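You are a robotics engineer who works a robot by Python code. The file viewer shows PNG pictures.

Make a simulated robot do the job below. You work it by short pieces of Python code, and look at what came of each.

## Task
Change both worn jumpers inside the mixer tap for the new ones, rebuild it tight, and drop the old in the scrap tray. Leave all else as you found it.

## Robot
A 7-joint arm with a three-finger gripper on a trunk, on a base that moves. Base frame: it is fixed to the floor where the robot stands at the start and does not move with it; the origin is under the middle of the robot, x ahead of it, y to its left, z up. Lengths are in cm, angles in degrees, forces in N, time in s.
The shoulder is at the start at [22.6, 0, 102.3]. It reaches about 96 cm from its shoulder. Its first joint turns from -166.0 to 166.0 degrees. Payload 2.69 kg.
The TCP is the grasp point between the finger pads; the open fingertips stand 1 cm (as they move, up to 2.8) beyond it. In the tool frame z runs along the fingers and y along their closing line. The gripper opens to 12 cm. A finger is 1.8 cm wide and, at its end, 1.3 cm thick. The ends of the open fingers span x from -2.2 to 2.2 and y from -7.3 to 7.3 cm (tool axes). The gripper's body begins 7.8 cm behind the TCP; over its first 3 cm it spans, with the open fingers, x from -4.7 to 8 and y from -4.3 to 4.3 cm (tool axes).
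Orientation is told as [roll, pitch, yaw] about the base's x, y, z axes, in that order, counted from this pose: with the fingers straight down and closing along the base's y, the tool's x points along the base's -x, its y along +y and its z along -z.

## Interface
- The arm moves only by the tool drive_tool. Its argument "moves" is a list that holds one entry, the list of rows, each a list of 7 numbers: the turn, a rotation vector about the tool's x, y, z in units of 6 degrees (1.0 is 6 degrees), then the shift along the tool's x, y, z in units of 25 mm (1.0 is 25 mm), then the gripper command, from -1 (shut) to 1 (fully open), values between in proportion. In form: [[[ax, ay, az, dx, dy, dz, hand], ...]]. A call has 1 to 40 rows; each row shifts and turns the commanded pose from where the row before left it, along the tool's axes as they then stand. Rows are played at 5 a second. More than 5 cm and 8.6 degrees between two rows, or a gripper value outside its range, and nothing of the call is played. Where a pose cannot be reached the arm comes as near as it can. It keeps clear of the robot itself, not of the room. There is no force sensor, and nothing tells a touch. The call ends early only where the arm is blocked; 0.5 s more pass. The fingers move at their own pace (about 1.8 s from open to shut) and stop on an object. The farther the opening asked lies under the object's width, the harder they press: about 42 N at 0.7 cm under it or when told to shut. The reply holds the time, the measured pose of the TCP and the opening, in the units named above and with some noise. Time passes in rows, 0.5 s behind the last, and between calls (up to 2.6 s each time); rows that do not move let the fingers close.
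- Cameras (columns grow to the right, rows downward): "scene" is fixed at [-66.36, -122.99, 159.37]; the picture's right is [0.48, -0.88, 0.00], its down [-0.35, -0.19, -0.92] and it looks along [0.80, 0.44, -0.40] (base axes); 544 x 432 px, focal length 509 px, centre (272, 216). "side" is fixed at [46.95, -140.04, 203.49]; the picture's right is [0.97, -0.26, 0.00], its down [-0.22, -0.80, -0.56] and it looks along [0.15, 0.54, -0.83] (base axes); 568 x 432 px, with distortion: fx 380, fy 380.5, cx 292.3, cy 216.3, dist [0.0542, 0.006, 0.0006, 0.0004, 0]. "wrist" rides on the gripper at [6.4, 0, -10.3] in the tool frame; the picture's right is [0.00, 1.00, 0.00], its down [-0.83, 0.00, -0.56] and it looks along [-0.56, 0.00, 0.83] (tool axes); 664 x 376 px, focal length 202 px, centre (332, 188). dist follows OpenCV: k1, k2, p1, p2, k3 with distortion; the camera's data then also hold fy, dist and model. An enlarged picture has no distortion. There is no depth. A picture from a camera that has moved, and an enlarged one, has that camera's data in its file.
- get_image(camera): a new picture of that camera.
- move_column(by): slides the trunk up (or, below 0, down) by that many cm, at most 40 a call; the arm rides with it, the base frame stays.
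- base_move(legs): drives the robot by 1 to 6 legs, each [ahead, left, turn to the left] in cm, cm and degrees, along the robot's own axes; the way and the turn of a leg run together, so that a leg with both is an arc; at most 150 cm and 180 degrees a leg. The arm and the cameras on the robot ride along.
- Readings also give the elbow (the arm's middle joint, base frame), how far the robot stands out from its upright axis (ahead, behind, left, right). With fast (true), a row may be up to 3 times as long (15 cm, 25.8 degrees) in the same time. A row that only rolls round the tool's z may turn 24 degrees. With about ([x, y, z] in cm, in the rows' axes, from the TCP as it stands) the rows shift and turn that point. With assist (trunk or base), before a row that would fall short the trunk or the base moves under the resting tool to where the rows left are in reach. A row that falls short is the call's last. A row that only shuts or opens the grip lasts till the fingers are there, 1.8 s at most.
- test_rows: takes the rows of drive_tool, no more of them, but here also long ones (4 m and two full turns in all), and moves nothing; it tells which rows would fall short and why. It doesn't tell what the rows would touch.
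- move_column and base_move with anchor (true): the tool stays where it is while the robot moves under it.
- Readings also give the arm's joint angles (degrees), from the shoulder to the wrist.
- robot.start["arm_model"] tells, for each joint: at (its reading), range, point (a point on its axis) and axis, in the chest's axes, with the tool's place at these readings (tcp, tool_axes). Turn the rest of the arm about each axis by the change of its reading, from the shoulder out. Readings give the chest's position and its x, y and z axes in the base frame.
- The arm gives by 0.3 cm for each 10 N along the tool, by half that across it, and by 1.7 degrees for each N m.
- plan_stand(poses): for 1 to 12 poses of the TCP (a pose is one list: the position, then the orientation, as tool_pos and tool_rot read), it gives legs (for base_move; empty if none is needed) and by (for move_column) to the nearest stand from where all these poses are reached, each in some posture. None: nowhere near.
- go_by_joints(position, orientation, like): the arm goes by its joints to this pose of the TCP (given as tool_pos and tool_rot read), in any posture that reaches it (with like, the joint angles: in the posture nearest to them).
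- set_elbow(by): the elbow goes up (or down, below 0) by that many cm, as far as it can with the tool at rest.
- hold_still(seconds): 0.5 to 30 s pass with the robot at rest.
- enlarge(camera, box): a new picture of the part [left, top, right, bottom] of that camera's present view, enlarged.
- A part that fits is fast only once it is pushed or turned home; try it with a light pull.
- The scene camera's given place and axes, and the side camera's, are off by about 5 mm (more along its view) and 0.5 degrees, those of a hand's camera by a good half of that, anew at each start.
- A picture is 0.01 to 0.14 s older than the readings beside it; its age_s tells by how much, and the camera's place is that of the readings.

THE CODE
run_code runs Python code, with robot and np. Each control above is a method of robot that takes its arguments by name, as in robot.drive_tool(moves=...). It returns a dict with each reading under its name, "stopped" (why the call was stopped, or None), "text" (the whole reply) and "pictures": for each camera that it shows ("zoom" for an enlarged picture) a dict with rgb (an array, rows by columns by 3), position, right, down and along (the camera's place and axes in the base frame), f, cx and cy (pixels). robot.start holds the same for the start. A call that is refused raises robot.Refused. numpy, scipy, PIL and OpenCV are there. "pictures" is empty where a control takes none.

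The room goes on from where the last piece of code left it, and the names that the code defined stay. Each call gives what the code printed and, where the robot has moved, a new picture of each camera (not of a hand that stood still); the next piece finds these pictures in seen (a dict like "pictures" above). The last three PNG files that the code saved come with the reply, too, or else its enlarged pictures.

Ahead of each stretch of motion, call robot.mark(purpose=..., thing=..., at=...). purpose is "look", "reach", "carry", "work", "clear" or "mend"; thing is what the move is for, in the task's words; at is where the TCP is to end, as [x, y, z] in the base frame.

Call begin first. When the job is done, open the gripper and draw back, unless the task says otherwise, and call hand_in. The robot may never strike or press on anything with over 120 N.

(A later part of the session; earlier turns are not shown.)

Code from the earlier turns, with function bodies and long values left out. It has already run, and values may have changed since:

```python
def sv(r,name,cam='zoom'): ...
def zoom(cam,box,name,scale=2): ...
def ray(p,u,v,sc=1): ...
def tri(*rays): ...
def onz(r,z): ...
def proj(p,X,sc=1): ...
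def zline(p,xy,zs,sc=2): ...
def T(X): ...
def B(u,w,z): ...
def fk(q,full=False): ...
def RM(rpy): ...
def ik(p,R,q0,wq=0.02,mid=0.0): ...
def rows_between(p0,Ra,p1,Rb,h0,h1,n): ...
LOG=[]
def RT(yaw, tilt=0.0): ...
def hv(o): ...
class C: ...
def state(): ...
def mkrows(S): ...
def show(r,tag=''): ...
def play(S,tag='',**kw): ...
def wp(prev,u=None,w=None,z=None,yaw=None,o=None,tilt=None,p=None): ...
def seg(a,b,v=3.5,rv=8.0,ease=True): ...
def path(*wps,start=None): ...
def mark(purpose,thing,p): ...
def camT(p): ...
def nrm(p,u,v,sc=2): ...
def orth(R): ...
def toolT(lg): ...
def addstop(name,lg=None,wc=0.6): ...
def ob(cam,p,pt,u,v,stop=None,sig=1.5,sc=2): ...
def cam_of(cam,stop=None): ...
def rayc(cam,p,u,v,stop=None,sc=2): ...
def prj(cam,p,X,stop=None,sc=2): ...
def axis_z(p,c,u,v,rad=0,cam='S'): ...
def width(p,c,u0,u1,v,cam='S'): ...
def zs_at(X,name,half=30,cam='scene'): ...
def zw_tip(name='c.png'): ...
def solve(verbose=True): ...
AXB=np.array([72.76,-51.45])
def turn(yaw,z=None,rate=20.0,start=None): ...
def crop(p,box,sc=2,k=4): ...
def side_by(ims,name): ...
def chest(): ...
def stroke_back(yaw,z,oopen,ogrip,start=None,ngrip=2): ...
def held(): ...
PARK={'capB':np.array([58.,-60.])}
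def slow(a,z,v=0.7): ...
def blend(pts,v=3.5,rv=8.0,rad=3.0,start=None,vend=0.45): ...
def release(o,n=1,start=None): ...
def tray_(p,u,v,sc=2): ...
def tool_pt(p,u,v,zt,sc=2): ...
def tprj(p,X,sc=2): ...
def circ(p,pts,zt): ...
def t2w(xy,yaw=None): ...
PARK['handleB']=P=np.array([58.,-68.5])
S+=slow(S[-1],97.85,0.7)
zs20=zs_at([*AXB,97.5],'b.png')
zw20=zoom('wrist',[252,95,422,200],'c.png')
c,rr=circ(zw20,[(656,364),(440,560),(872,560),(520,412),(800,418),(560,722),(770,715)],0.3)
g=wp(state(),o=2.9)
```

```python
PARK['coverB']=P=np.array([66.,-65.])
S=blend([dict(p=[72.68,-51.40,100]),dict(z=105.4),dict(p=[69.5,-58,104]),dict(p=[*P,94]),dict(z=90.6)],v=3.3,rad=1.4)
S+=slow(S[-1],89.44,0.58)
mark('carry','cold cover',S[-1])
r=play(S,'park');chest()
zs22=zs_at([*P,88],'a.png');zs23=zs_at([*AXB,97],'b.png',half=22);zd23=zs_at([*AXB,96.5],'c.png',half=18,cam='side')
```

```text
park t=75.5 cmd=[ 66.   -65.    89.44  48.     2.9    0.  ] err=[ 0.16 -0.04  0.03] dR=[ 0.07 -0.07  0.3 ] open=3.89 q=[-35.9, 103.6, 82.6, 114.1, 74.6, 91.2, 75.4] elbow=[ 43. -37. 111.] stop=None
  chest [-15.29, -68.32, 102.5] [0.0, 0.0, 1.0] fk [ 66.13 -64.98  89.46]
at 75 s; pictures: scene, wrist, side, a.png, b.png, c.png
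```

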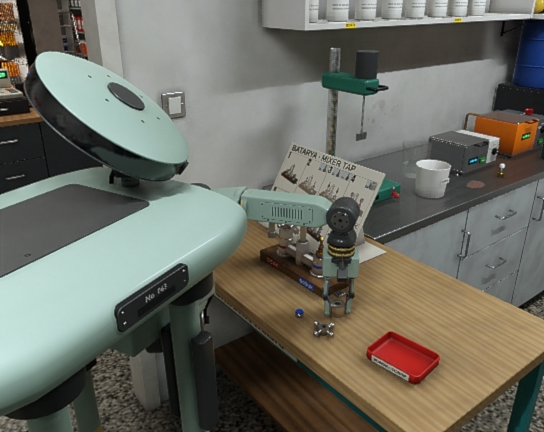

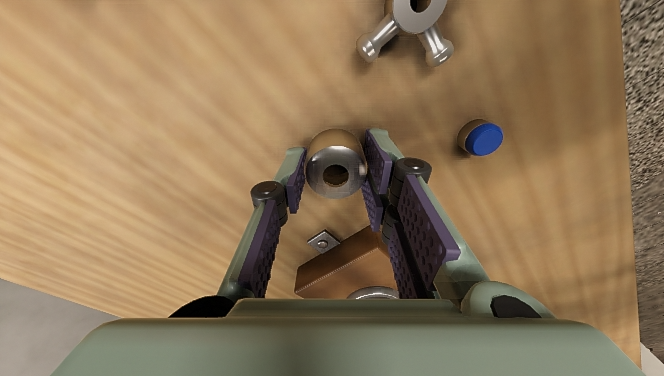

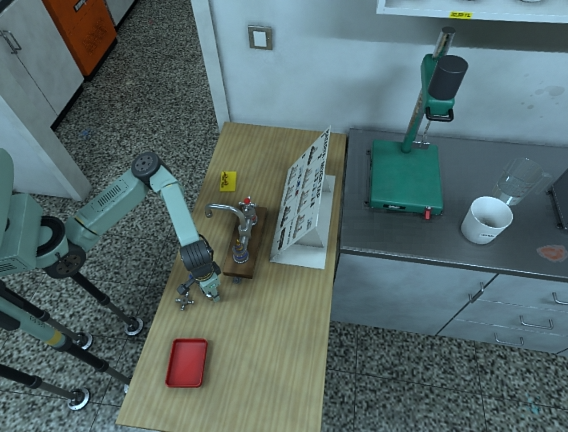

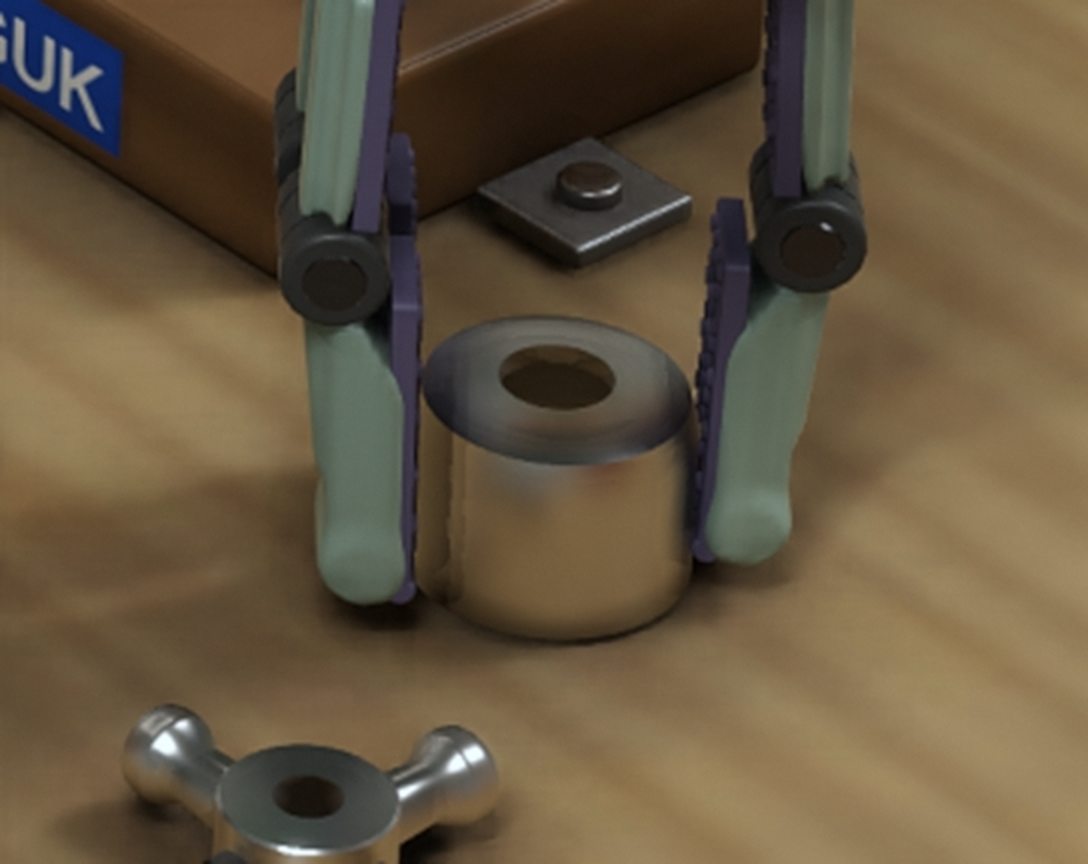

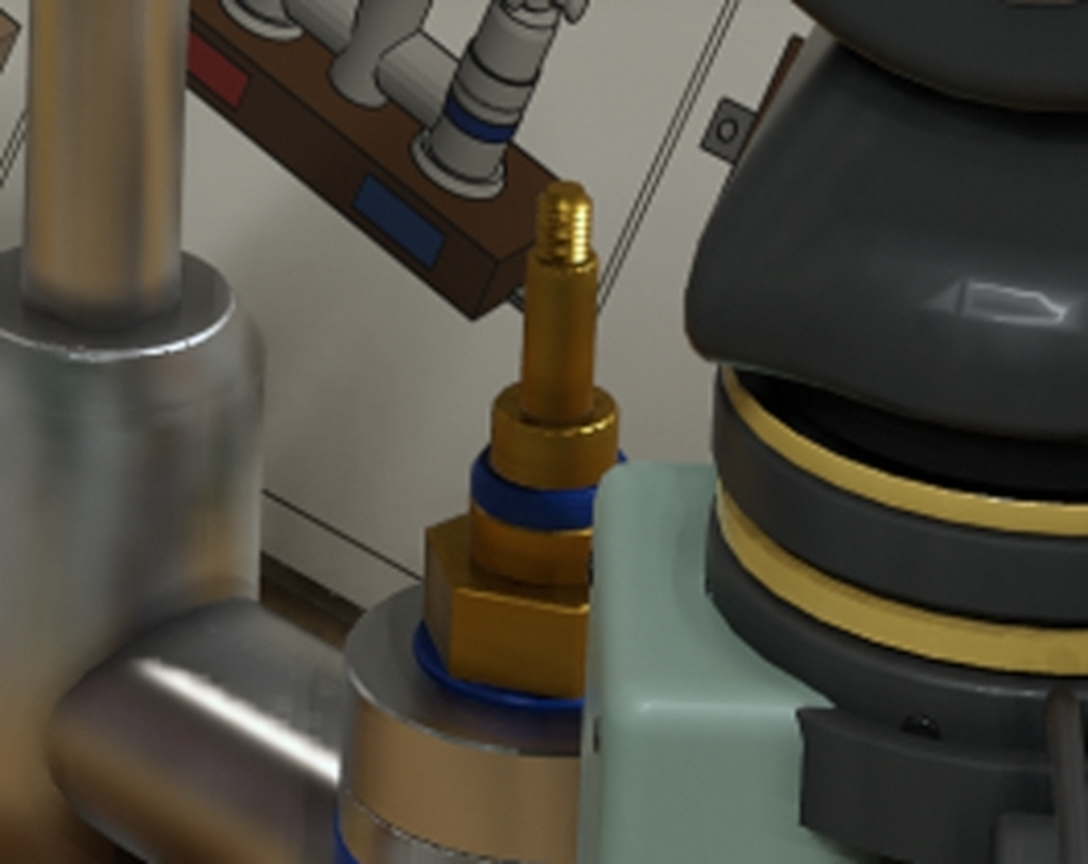

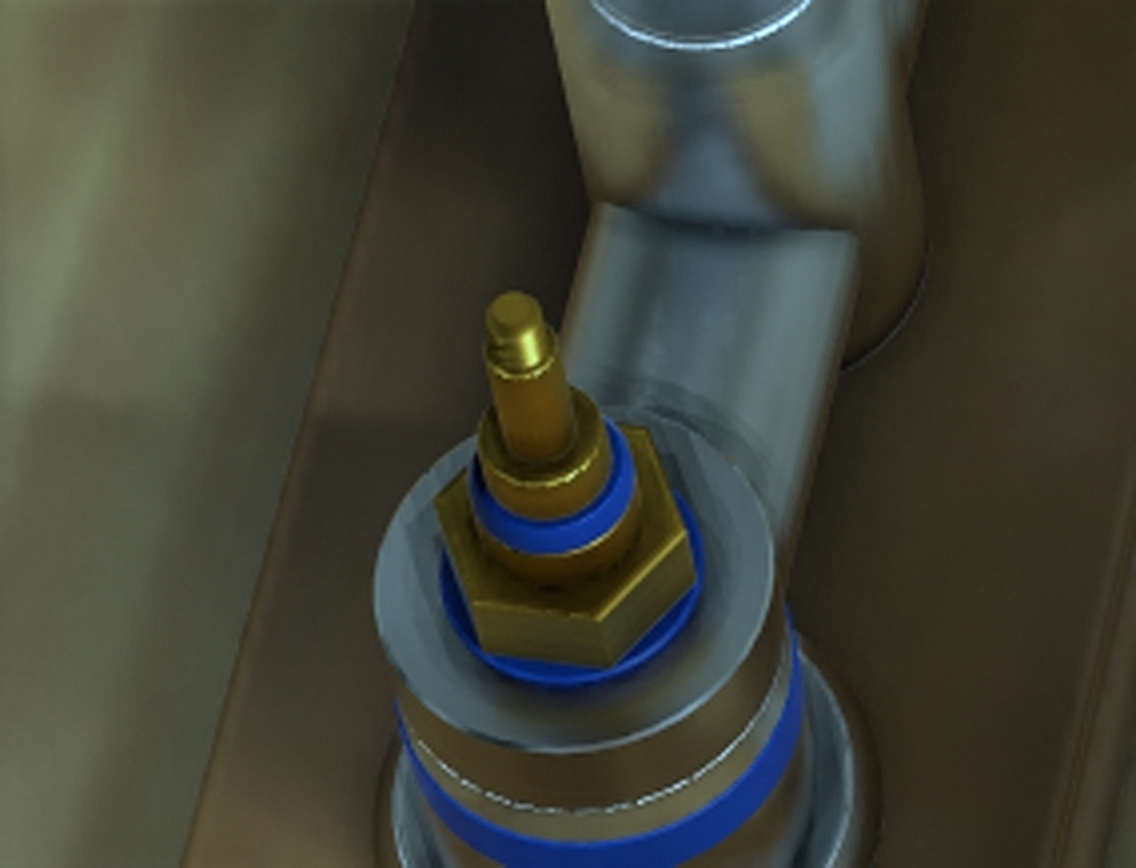

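```python
X1=tri(rayc('S',zs23,455,589),None or rayc('D',zd23,436,498));print(X1)
X1b=tri(rayc('S',zs23,427,530),rayc('D',zd23,436,498));print(X1b)
for z in (95.9,96.0):
  for q in [(436,498),(475,603),(597,618),(686,530),(644,428)]:
    X=onz(rayc('D',zd23,*q),z);d=X[:2]-AXB;print(z,q,X,np.hypot(*d).round(2),np.degrees(np.arctan2(d[1],d[0])).round(1))
print('hex bottom',tri(rayc('S',zs23,449,676),rayc('D',zd23,447,548)))
print('body top',axis_z(zs23,AXB,540,754,2.17),'gasket',axis_z(zs23,AXB,540,712,1.42))
print('ring',axis_z(zs23,AXB,552,489,0.7),axis_z(zs23,AXB,552,529,0.87),width(zs23,AXB,472,630,480))
zc1=zs_at([*P,101],'a.png',half=40);zc2=zs_at([*P,101],'b.png',half=32,cam='side')
```

```text
(array([ 71.34, -51.44,  96.14]), [0.03, 0.03])
(array([ 71.3 , -51.39,  96.63]), [0.28, 0.28])
95.9 (436, 498) [ 71.27 -51.28  95.9 ] 1.5 173.4
95.9 (475, 603) [ 71.97 -52.5   95.9 ] 1.31 -126.9
95.9 (597, 618) [ 73.32 -52.5   95.9 ] 1.19 -62.0
95.9 (686, 530) [ 74.04 -51.3   95.9 ] 1.29 6.6
95.9 (644, 428) [ 73.32 -50.11  95.9 ] 1.45 67.2
96.0 (436, 498) [ 71.29 -51.33  96.  ] 1.47 175.4
96.0 (475, 603) [ 72.   -52.55  96.  ] 1.34 -124.7
96.0 (597, 618) [ 73.34 -52.55  96.  ] 1.25 -62.2
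96.0 (686, 530) [ 74.07 -51.36  96.  ] 1.31 4.1
96.0 (644, 428) [ 73.35 -50.17  96.  ] 1.41 65.5
hex bottom (array([ 71.32, -51.44,  95.07]), [0.02, 0.02])
body top (np.float64(94.79942025543784), np.float64(-0.013867983438938627)) gasket (np.float64(94.9076512206542), np.float64(-0.03269869489869018))
ring (np.float64(97.23949659642133), np.float64(-0.002600159614502598)) (np.float64(96.84435607090195), np.float64(0.015231796368654875)) (np.float64(1.7), np.float64(-0.02))
at 75 s; pictures: a.png, b.png
```

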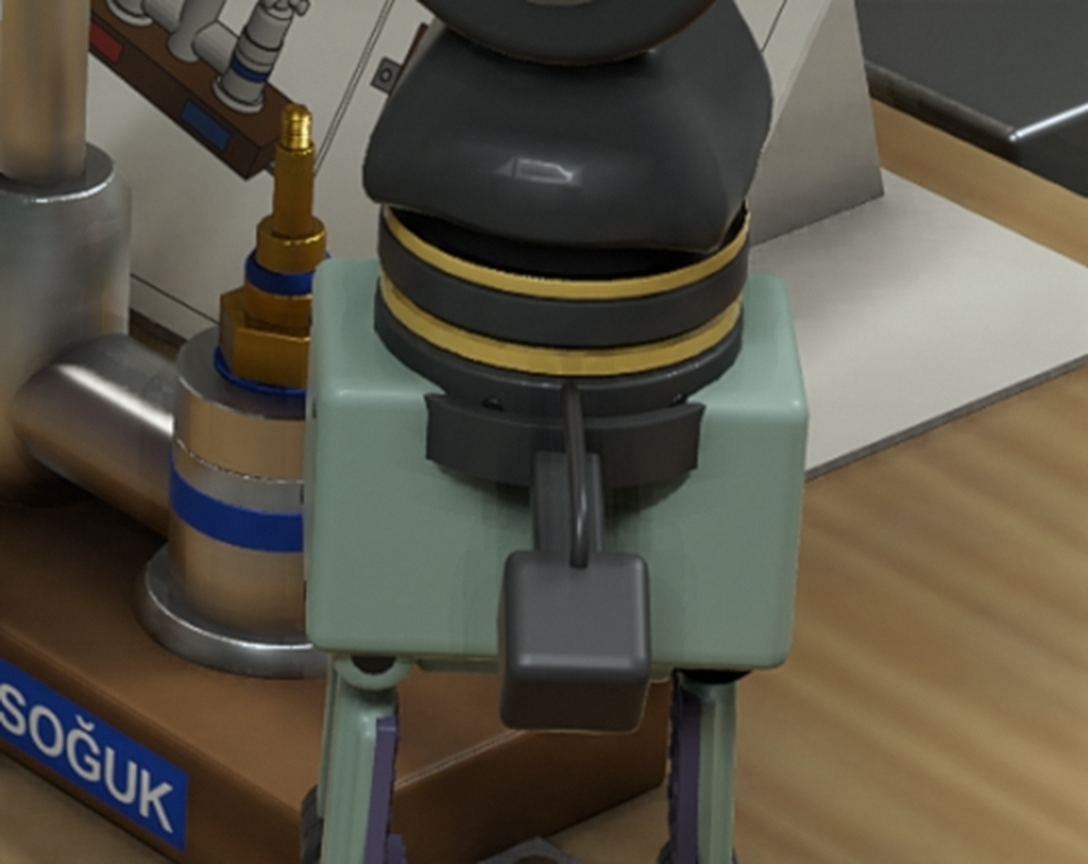

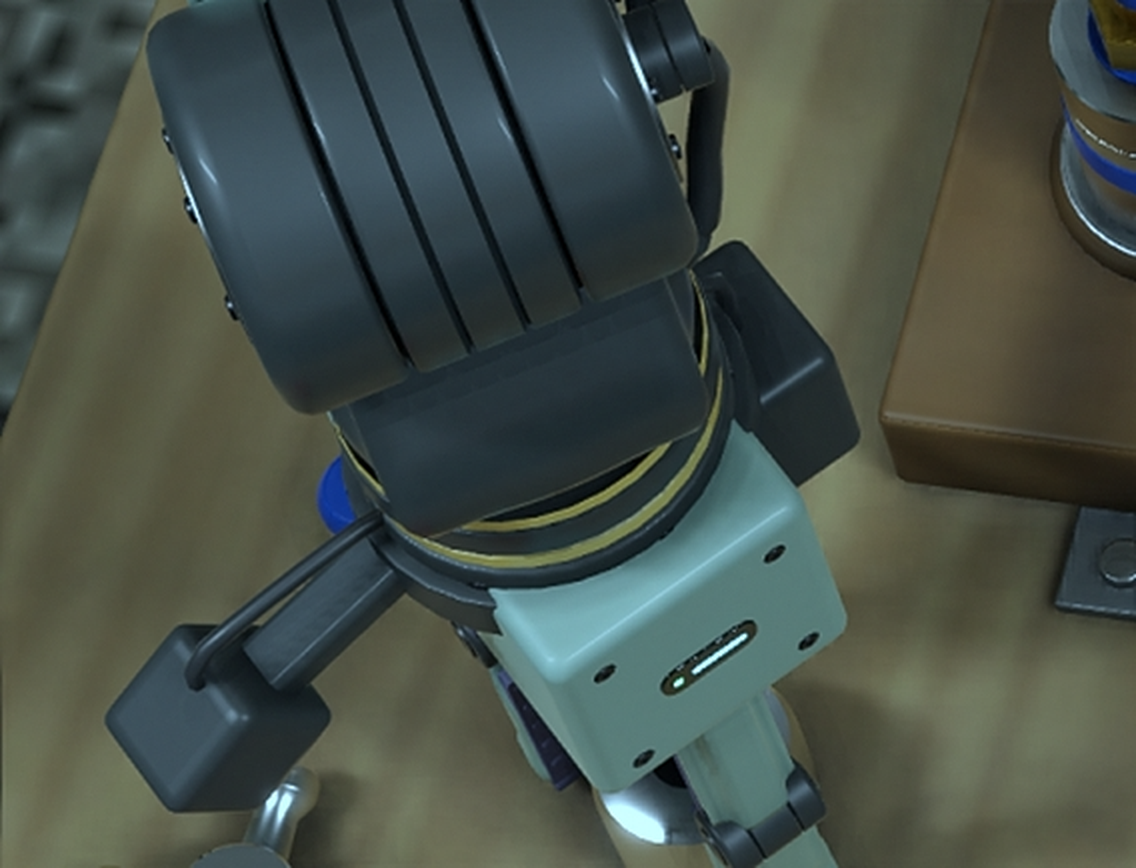

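```python
mark('clear','cold cover',wp(state(),z=95))
r=play(release(5.2),'open')
S=blend([dict(z=94.5),dict(p=[68.5,-59.5,103],yaw=20,o=3.6),dict(p=[72.72,-51.45,104],yaw=0),dict(z=98.8)],rad=2.5)
S+=slow(S[-1],97.47,0.7)
mark('reach','cold headgear',S[-1])
r=play(S,'head_pre');chest()
zs24=zs_at([*AXB,97],'b.png');zw24=zoom('wrist',[272,110,412,200],'c.png')
```

```text
open t=76.2 cmd=[ 66.   -65.    89.44  48.     5.2    0.  ] err=[ 0.18 -0.06  0.01] dR=[ 0.07 -0.07  0.3 ] open=5.13 q=[-35.9, 103.6, 82.6, 114.0, 74.6, 91.2, 75.4] elbow=[ 43. -37. 111.] stop=None
head_pre t=79.0 cmd=[ 72.72 -51.45  97.47   0.     3.6    0.  ] err=[ 0.16  0.07 -0.03] dR=[ 0.1 -0.  -0. ] open=3.56 q=[-39.5, 103.8, 76.0, 91.0, 75.7, 103.3, 147.8] elbow=[ 42. -36. 112.] stop=None
  chest [-15.29, -68.32, 102.47] [0.0, 0.0, 1.0] fk [ 72.88 -51.34  97.51]
at 79 s; pictures: scene, wrist, side, b.png, c.png
```

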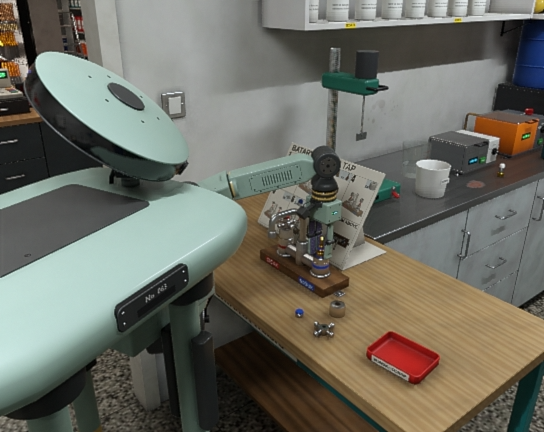

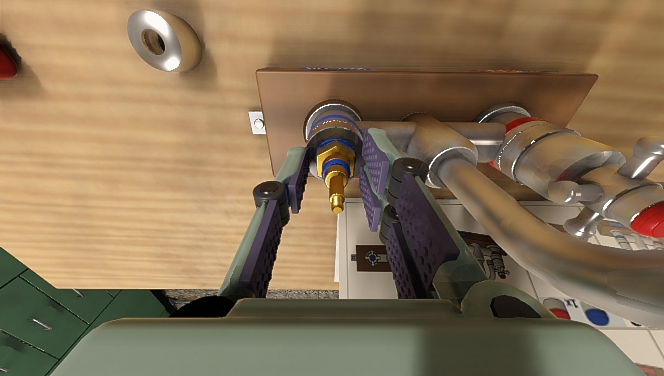

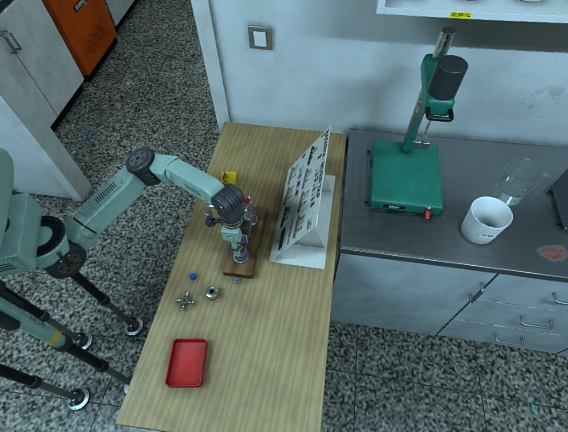

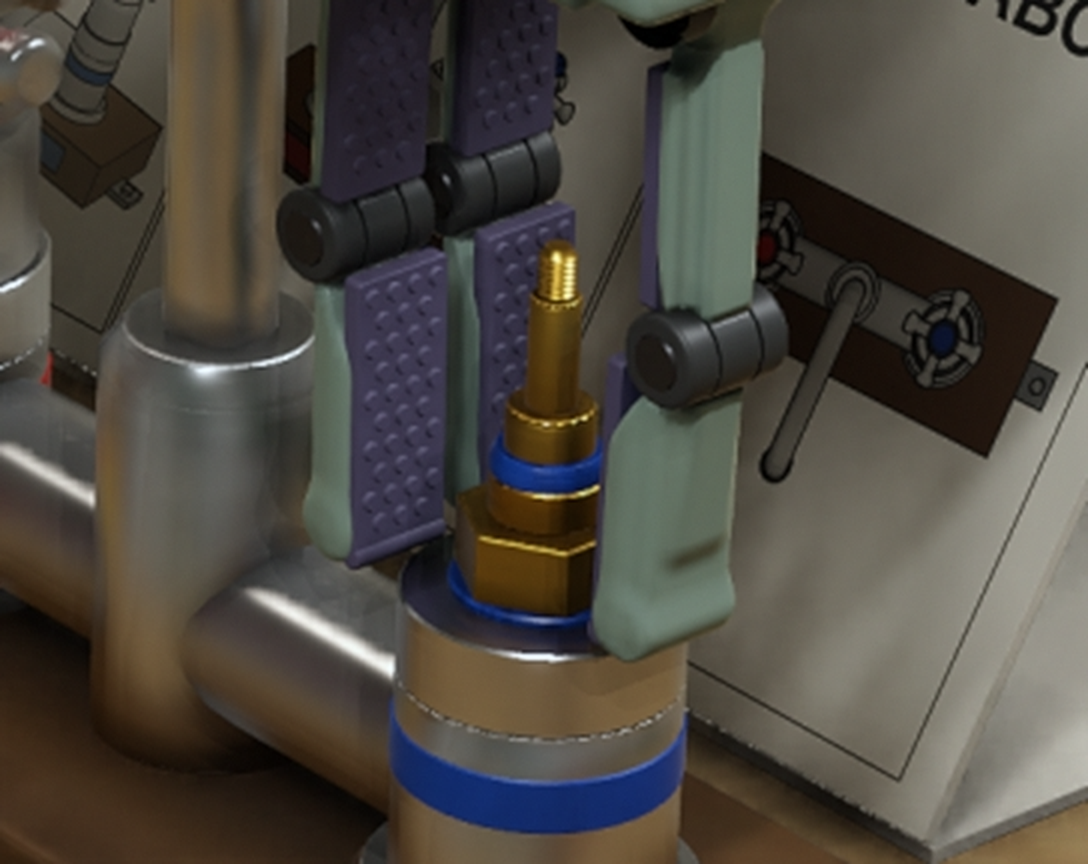

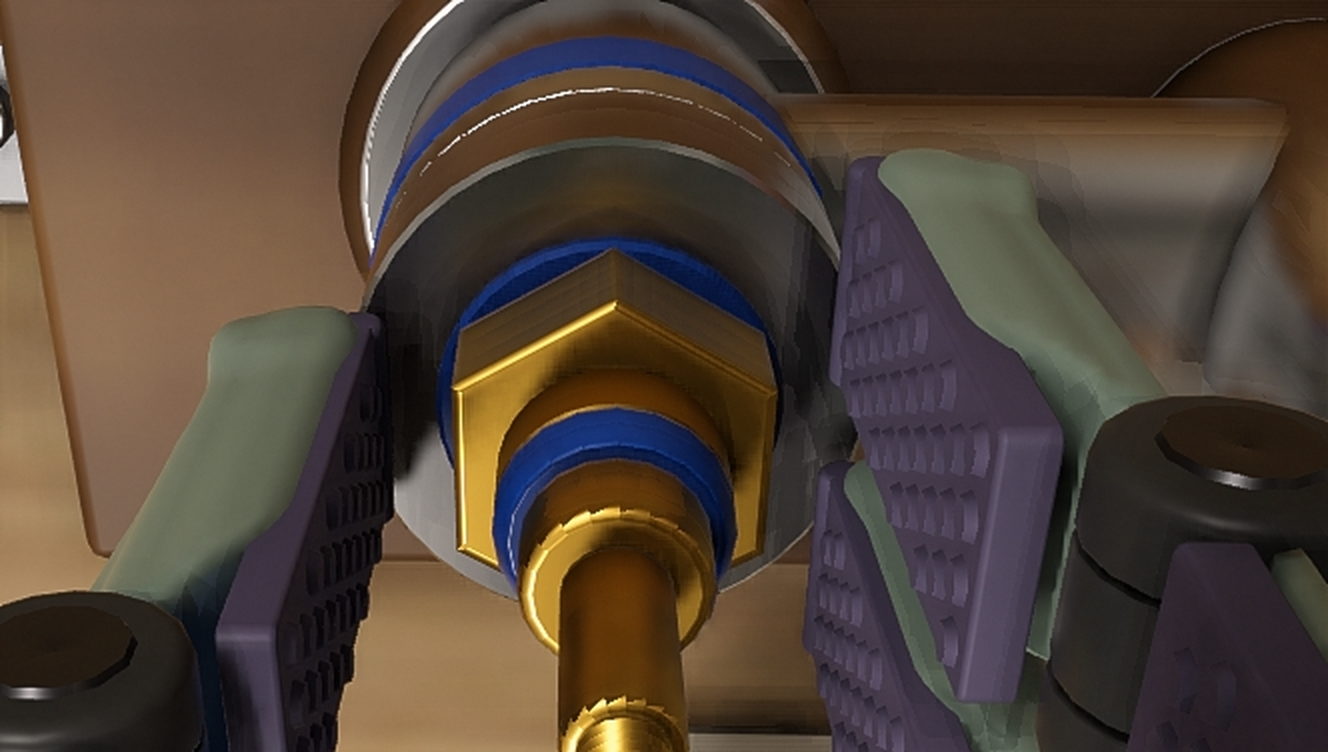

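```python
def hexfit(p,pts,zt):
    Q=np.array([tool_pt(p,u,v,zt)[:2] for u,v in pts]);c,rr=circ(p,pts,zt)
    a=np.angle(np.exp(6j*np.arctan2(*(Q-c).T[::-1])).mean())/6
    return c,rr,np.degrees(a)
c,rr,a=hexfit(zw24,[(617,301),(455,390),(776,392),(459,550),(763,552)],1.33);print(c,rr,a,t2w(c))
g=wp(state(),p=state()[:2]+t2w(c-np.array([0,0.02])),o=1.0)
mark('work','cold headgear',g)
r=play([g,g,g],'grip');chest()
S=[wp(g,yaw=y) for y in (3,8,15,25,40,60)]
r=play(S,'break');chest()
zs25=zs_at([*AXB,97],'b.png');zw25=zoom('wrist',[272,110,412,200],'c.png')
```

```text
[0.03 0.03] 1.400073834678602 0.24509896274428356 [-0.03  0.03]
grip t=80.3 cmd=[ 72.69 -51.44  97.47   0.     1.     0.  ] err=[0.09 0.01 0.  ] dR=[ 0.1 -0.  -0. ] open=2.46 q=[-39.5, 103.8, 76.0, 90.9, 75.7, 103.3, 147.9] elbow=[ 41. -36. 112.] stop=None
  chest [-15.29, -68.32, 102.47] [-0.0001, 0.0001, 1.0] fk [ 72.9  -51.29  97.53]
break t=81.9 cmd=[ 72.69 -51.44  97.47  60.     1.     0.  ] err=[0.13 0.03 0.07] dR=[ 0.12 -0.19  0.3 ] open=2.46 q=[-40.6, 108.2, 80.1, 91.0, 71.5, 99.1, 89.0] elbow=[ 41. -36. 114.] stop=None
  chest [-15.28, -68.33, 102.46] [0.0, 0.0, 1.0] fk [ 72.82 -51.22  97.54]
at 82 s; pictures: scene, wrist, side, b.png, c.png
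```

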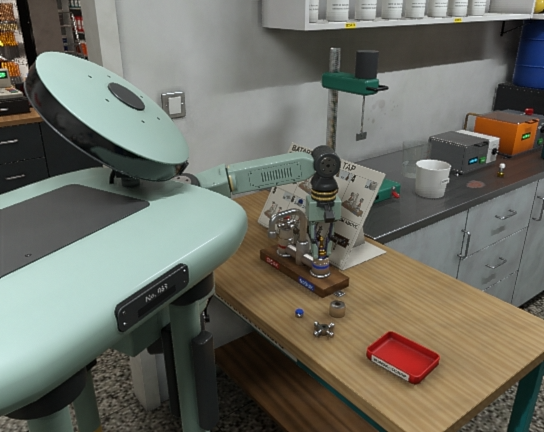

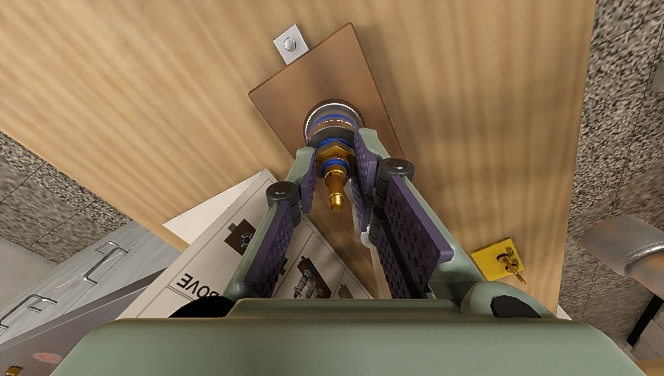

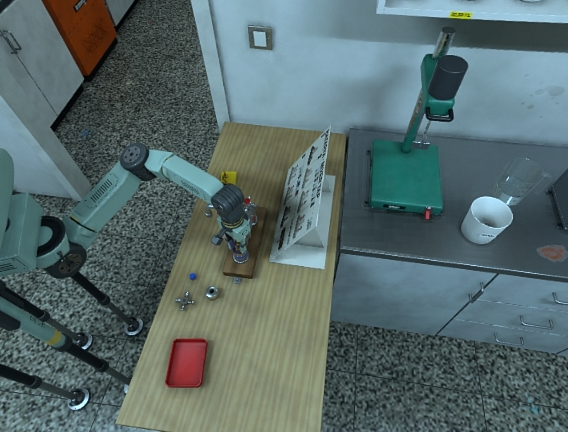

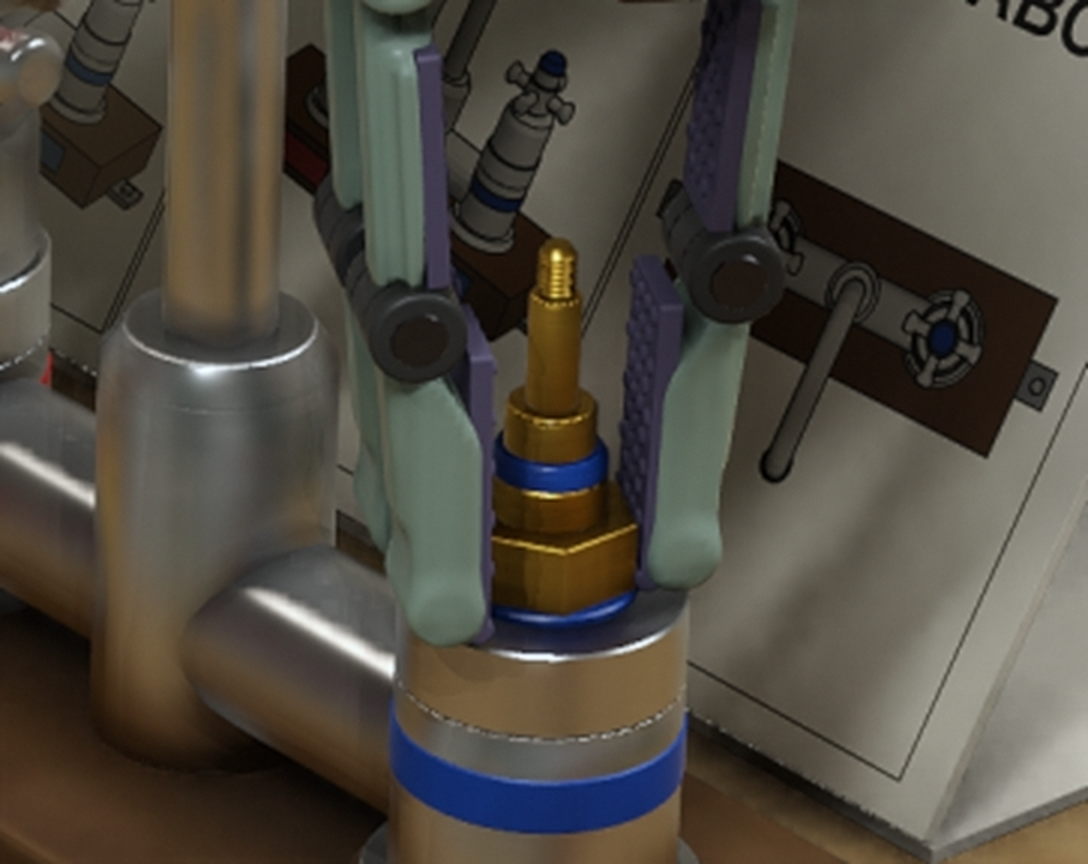

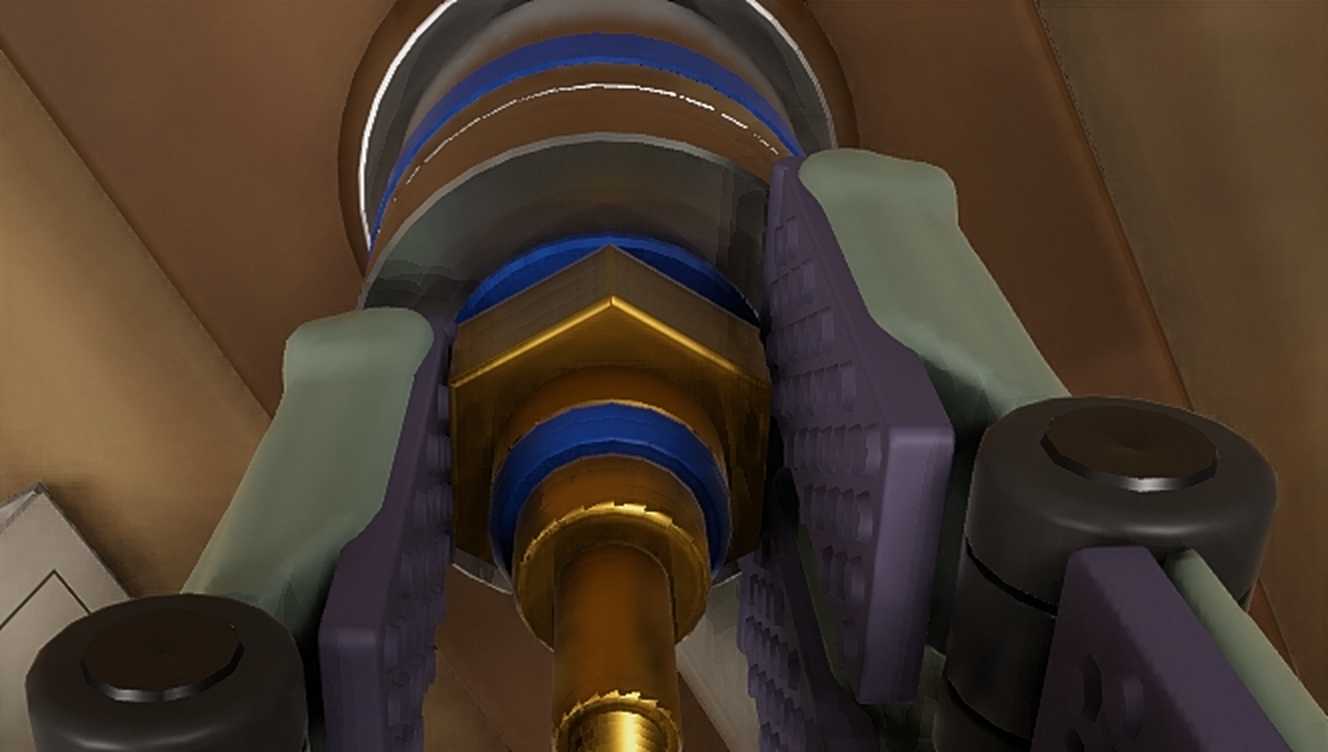

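```python
def stud_z(AX,name=None,zc=99.5):
    p=zs_at([*AX,zc],name or 'tmp.jpg',half=24)
    zs_=np.arange(102.5,98.0,-0.01);uv=prj('S',p,np.c_[np.tile(AX,(len(zs_),1)),zs_],sc=1)
    from scipy.ndimage import map_coordinates
    im=p['rgb'].astype(float);Y=(im[...,0]-im[...,2])/(im.sum(2)+30)
    v=map_coordinates(Y,[uv[:,1],uv[:,0]],order=1)
    i=np.argmax(v>0.2);return round(zs_[i],2)
print('stud',stud_z(AXB))
TB=60
a=wp(state(),z=97.75)
r=play([a]+turn(240,z=97.95,start=a,rate=22),'unscrew');chest();TB=240
print('stud',stud_z(AXB,'b.png'));zw26=zoom('wrist',[272,110,412,200],'c.png')
```

```text
stud 100.6
unscrew t=84.5 cmd=[ 72.69 -51.44  97.95 240.     1.     0.  ] err=[ 0.15 -0.02 -0.31] dR=[-0.21  0.24  0.2 ] open=2.46 q=[-41.1, 111.9, 83.3, 90.8, 67.8, 96.0, -89.7] elbow=[ 40. -37. 116.] stop=None
  chest [-15.24, -68.49, 102.37] [0.0007, -0.0001, 1.0] fk [ 72.86 -51.41  97.63]
stud 100.7
at 84 s; pictures: scene, wrist, side, b.png, c.png
```

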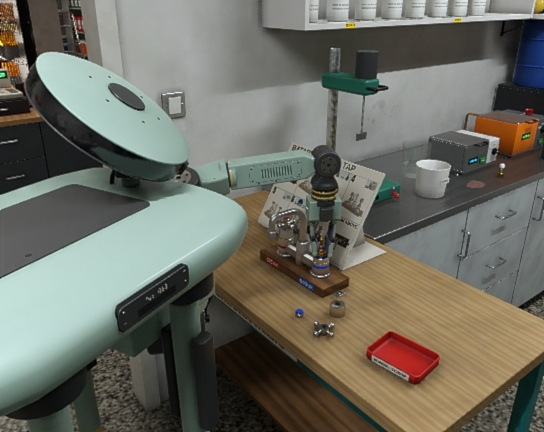

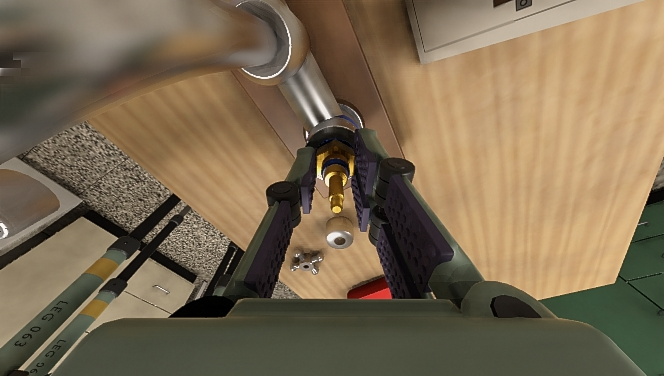

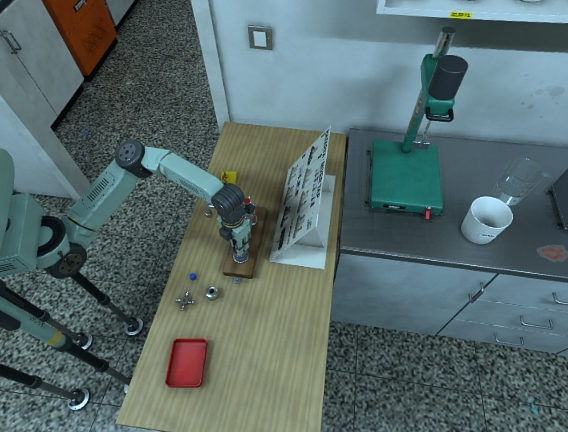

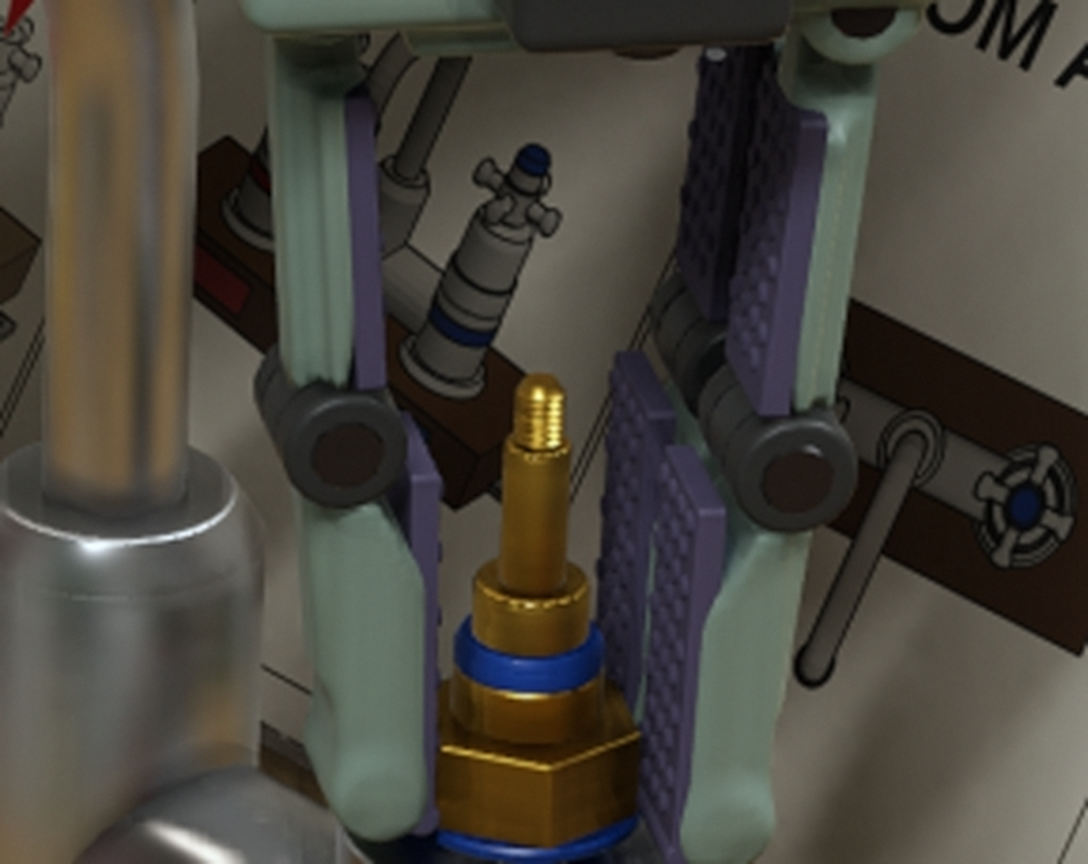

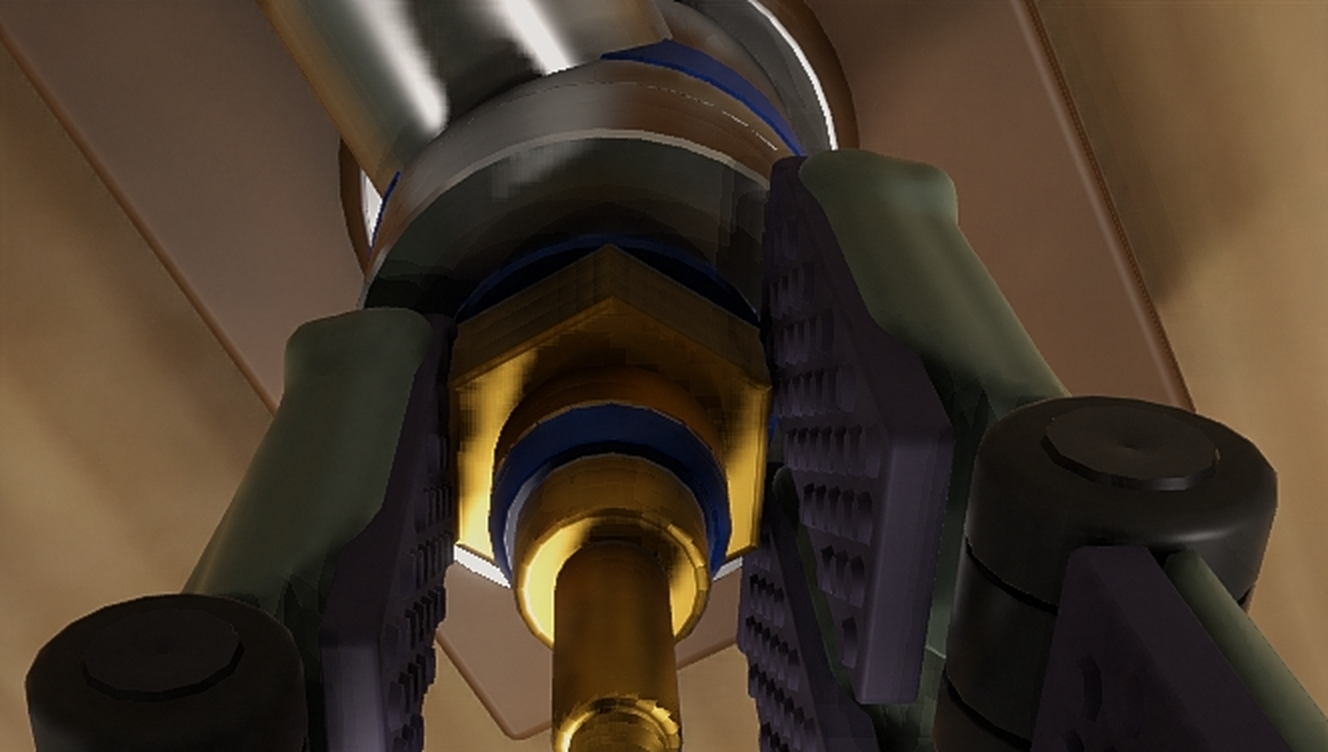

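```python
PITCH=0.1814
def head_strokes(AX,TT,y0,y1,z0,nmax,stud0):
    for i in range(nmax):
        zg=z0+TT/360*PITCH
        S=stroke_back(y0,zg,3.5,1.0,ngrip=3)
        a=wp(S[-1],z=zg+0.25)
        S+=[a]+turn(y1,z=zg+0.35+(y1-y0)/360*PITCH,start=a,rate=22)
        play(S,'stroke');chest();TT+=y1-y0
        sz=stud_z(AX,'b.png');ex=stud0+TT/360*PITCH
        print('  total',TT,'stud',sz,'expected',round(ex,2))
        if abs(sz-ex)>0.12 or LOG[-1]['o']>2.6 or LOG[-1]['o']<2.3: break
    return TT
TB=head_strokes(AXB,TB,0,240,97.47,4,100.57)
zw26=zoom('wrist',[272,110,412,200],'c.png')
```

```text
stroke t=91.9 cmd=[ 72.69 -51.44  98.06 240.     1.     0.  ] err=[ 0.19  0.08 -0.32] dR=[0.01 0.22 0.5 ] open=2.46 q=[-41.2, 112.8, 84.1, 90.8, 67.0, 95.1, -89.5] elbow=[ 40. -37. 117.] stop=None
  chest [-15.23, -68.39, 102.38] [0.0009, -0.0002, 1.0] fk [ 72.87 -51.33  97.66]
  total 480 stud 100.82 expected 100.81
stroke t=99.3 cmd=[ 72.69 -51.44  98.18 240.     1.     0.  ] err=[ 0.07 -0.02 -0.29] dR=[0.05 0.09 0.1 ] open=2.46 q=[-41.1, 114.0, 85.0, 90.4, 65.9, 94.5, -88.7] elbow=[ 40. -37. 117.] stop=None
  chest [-15.4, -68.52, 102.31] [0.0003, -0.0001, 1.0] fk [ 72.82 -51.52  97.88]
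  total 720 stud 100.94 expected 100.93
stroke t=106.8 cmd=[ 72.69 -51.44  98.3  240.     1.     0.  ] err=[ 0.17 -0.   -0.29] dR=[0.19 0.12 0.5 ] open=2.46 q=[-40.9, 111.8, 82.8, 90.5, 68.0, 96.5, -89.8] elbow=[ 40. -37. 116.] stop=None
  chest [-15.36, -68.41, 102.53] [0.0005, -0.0002, 1.0] fk [ 72.79 -51.44  98.13]
  total 960 stud 101.05 expected 101.05
stroke t=114.3 cmd=[ 72.69 -51.44  98.42 240.     1.     0.  ] err=[ 0.09 -0.03  0.07] dR=[ 0.09 -0.05  0.2 ] open=2.46 q=[-41.1, 113.1, 83.6, 90.4, 66.8, 95.8, -89.2] elbow=[ 40. -37. 117.] stop=None
  chest [-15.41, -68.4, 102.53] [-0.0002, -0.0001, 1.0] fk [ 72.66 -51.42  98.47]
  total 1200 stud 101.45 expected 101.17
at 114 s; pictures: scene, wrist, side, b.png, c.png
```

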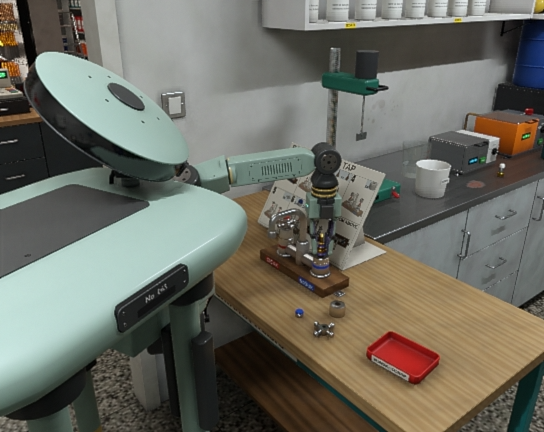

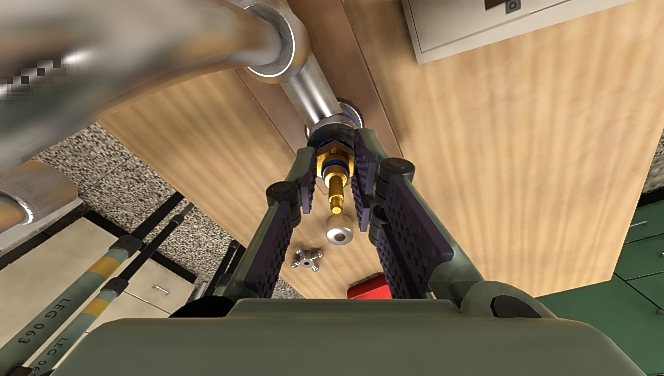

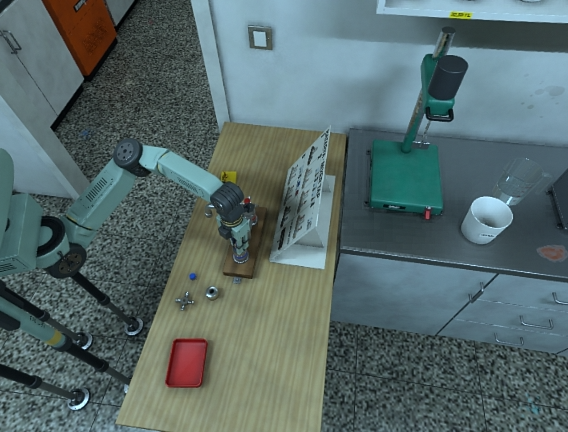

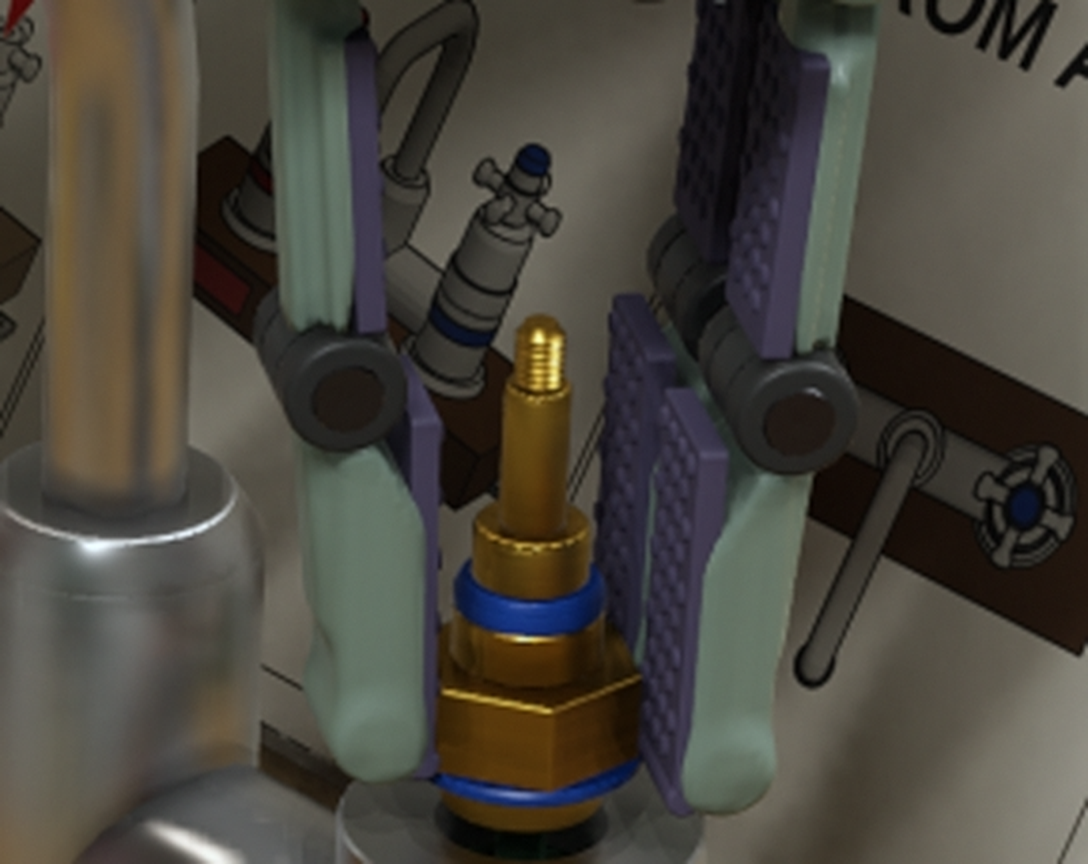

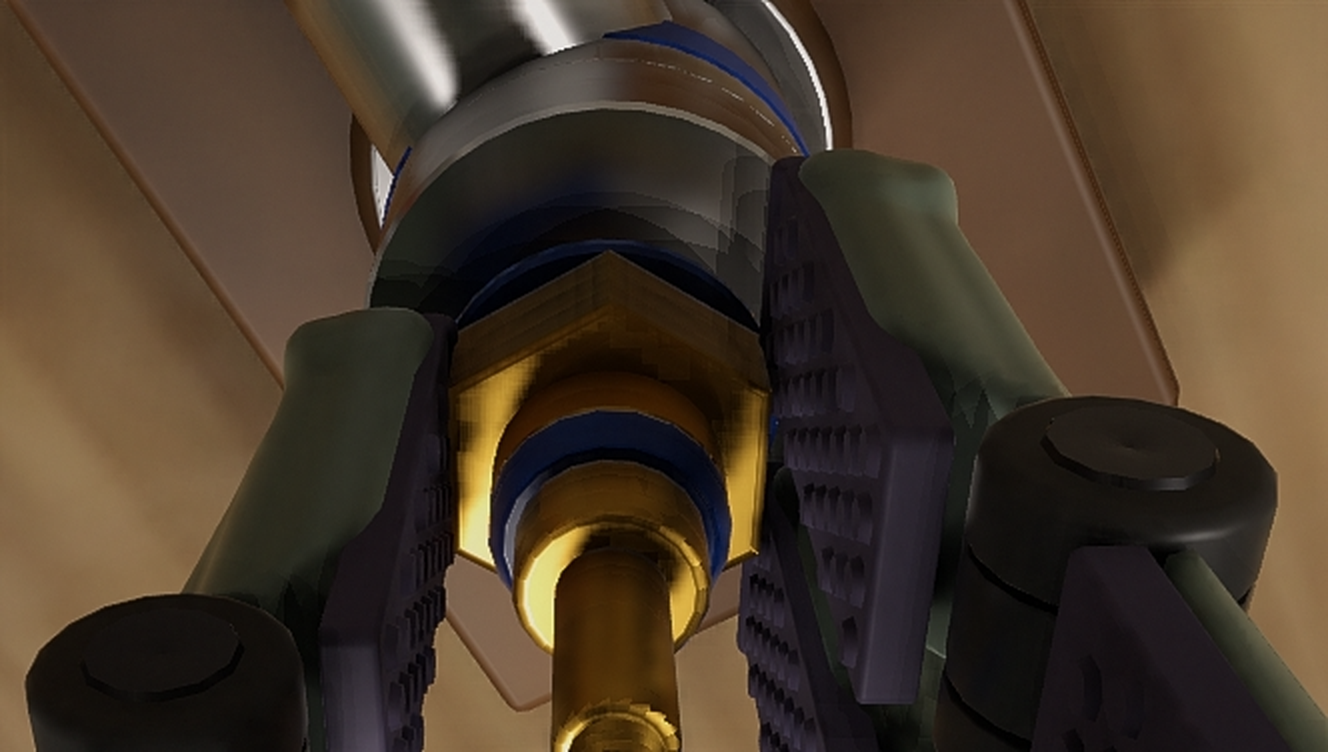

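```python
S=seg(state(),wp(state(),z=102.6),v=1.3)
mark('carry','cold headgear',[73,-68,90])
r=play(S,'lift');chest()
zs27=zs_at([*AXB,97.5],'a.png',half=26);zd27=zs_at([*AXB,96.5],'b.png',half=18,cam='side');zw27=zoom('wrist',[272,100,412,190],'c.png')
```

```text
lift t=115.7 cmd=[ 72.69 -51.44 102.6  240.     1.     0.  ] err=[ 0.01 -0.09  0.06] dR=[-0.05 -0.09  0.  ] open=2.46 q=[-40.1, 116.1, 81.3, 86.3, 64.3, 99.5, -87.6] elbow=[ 40. -38. 119.] stop=None
  chest [-15.4, -68.4, 102.52] [0.0, 0.0, 1.0] fk [ 72.71 -51.52 102.72]
at 116 s; pictures: scene, wrist, side, a.png, b.png, c.png
```

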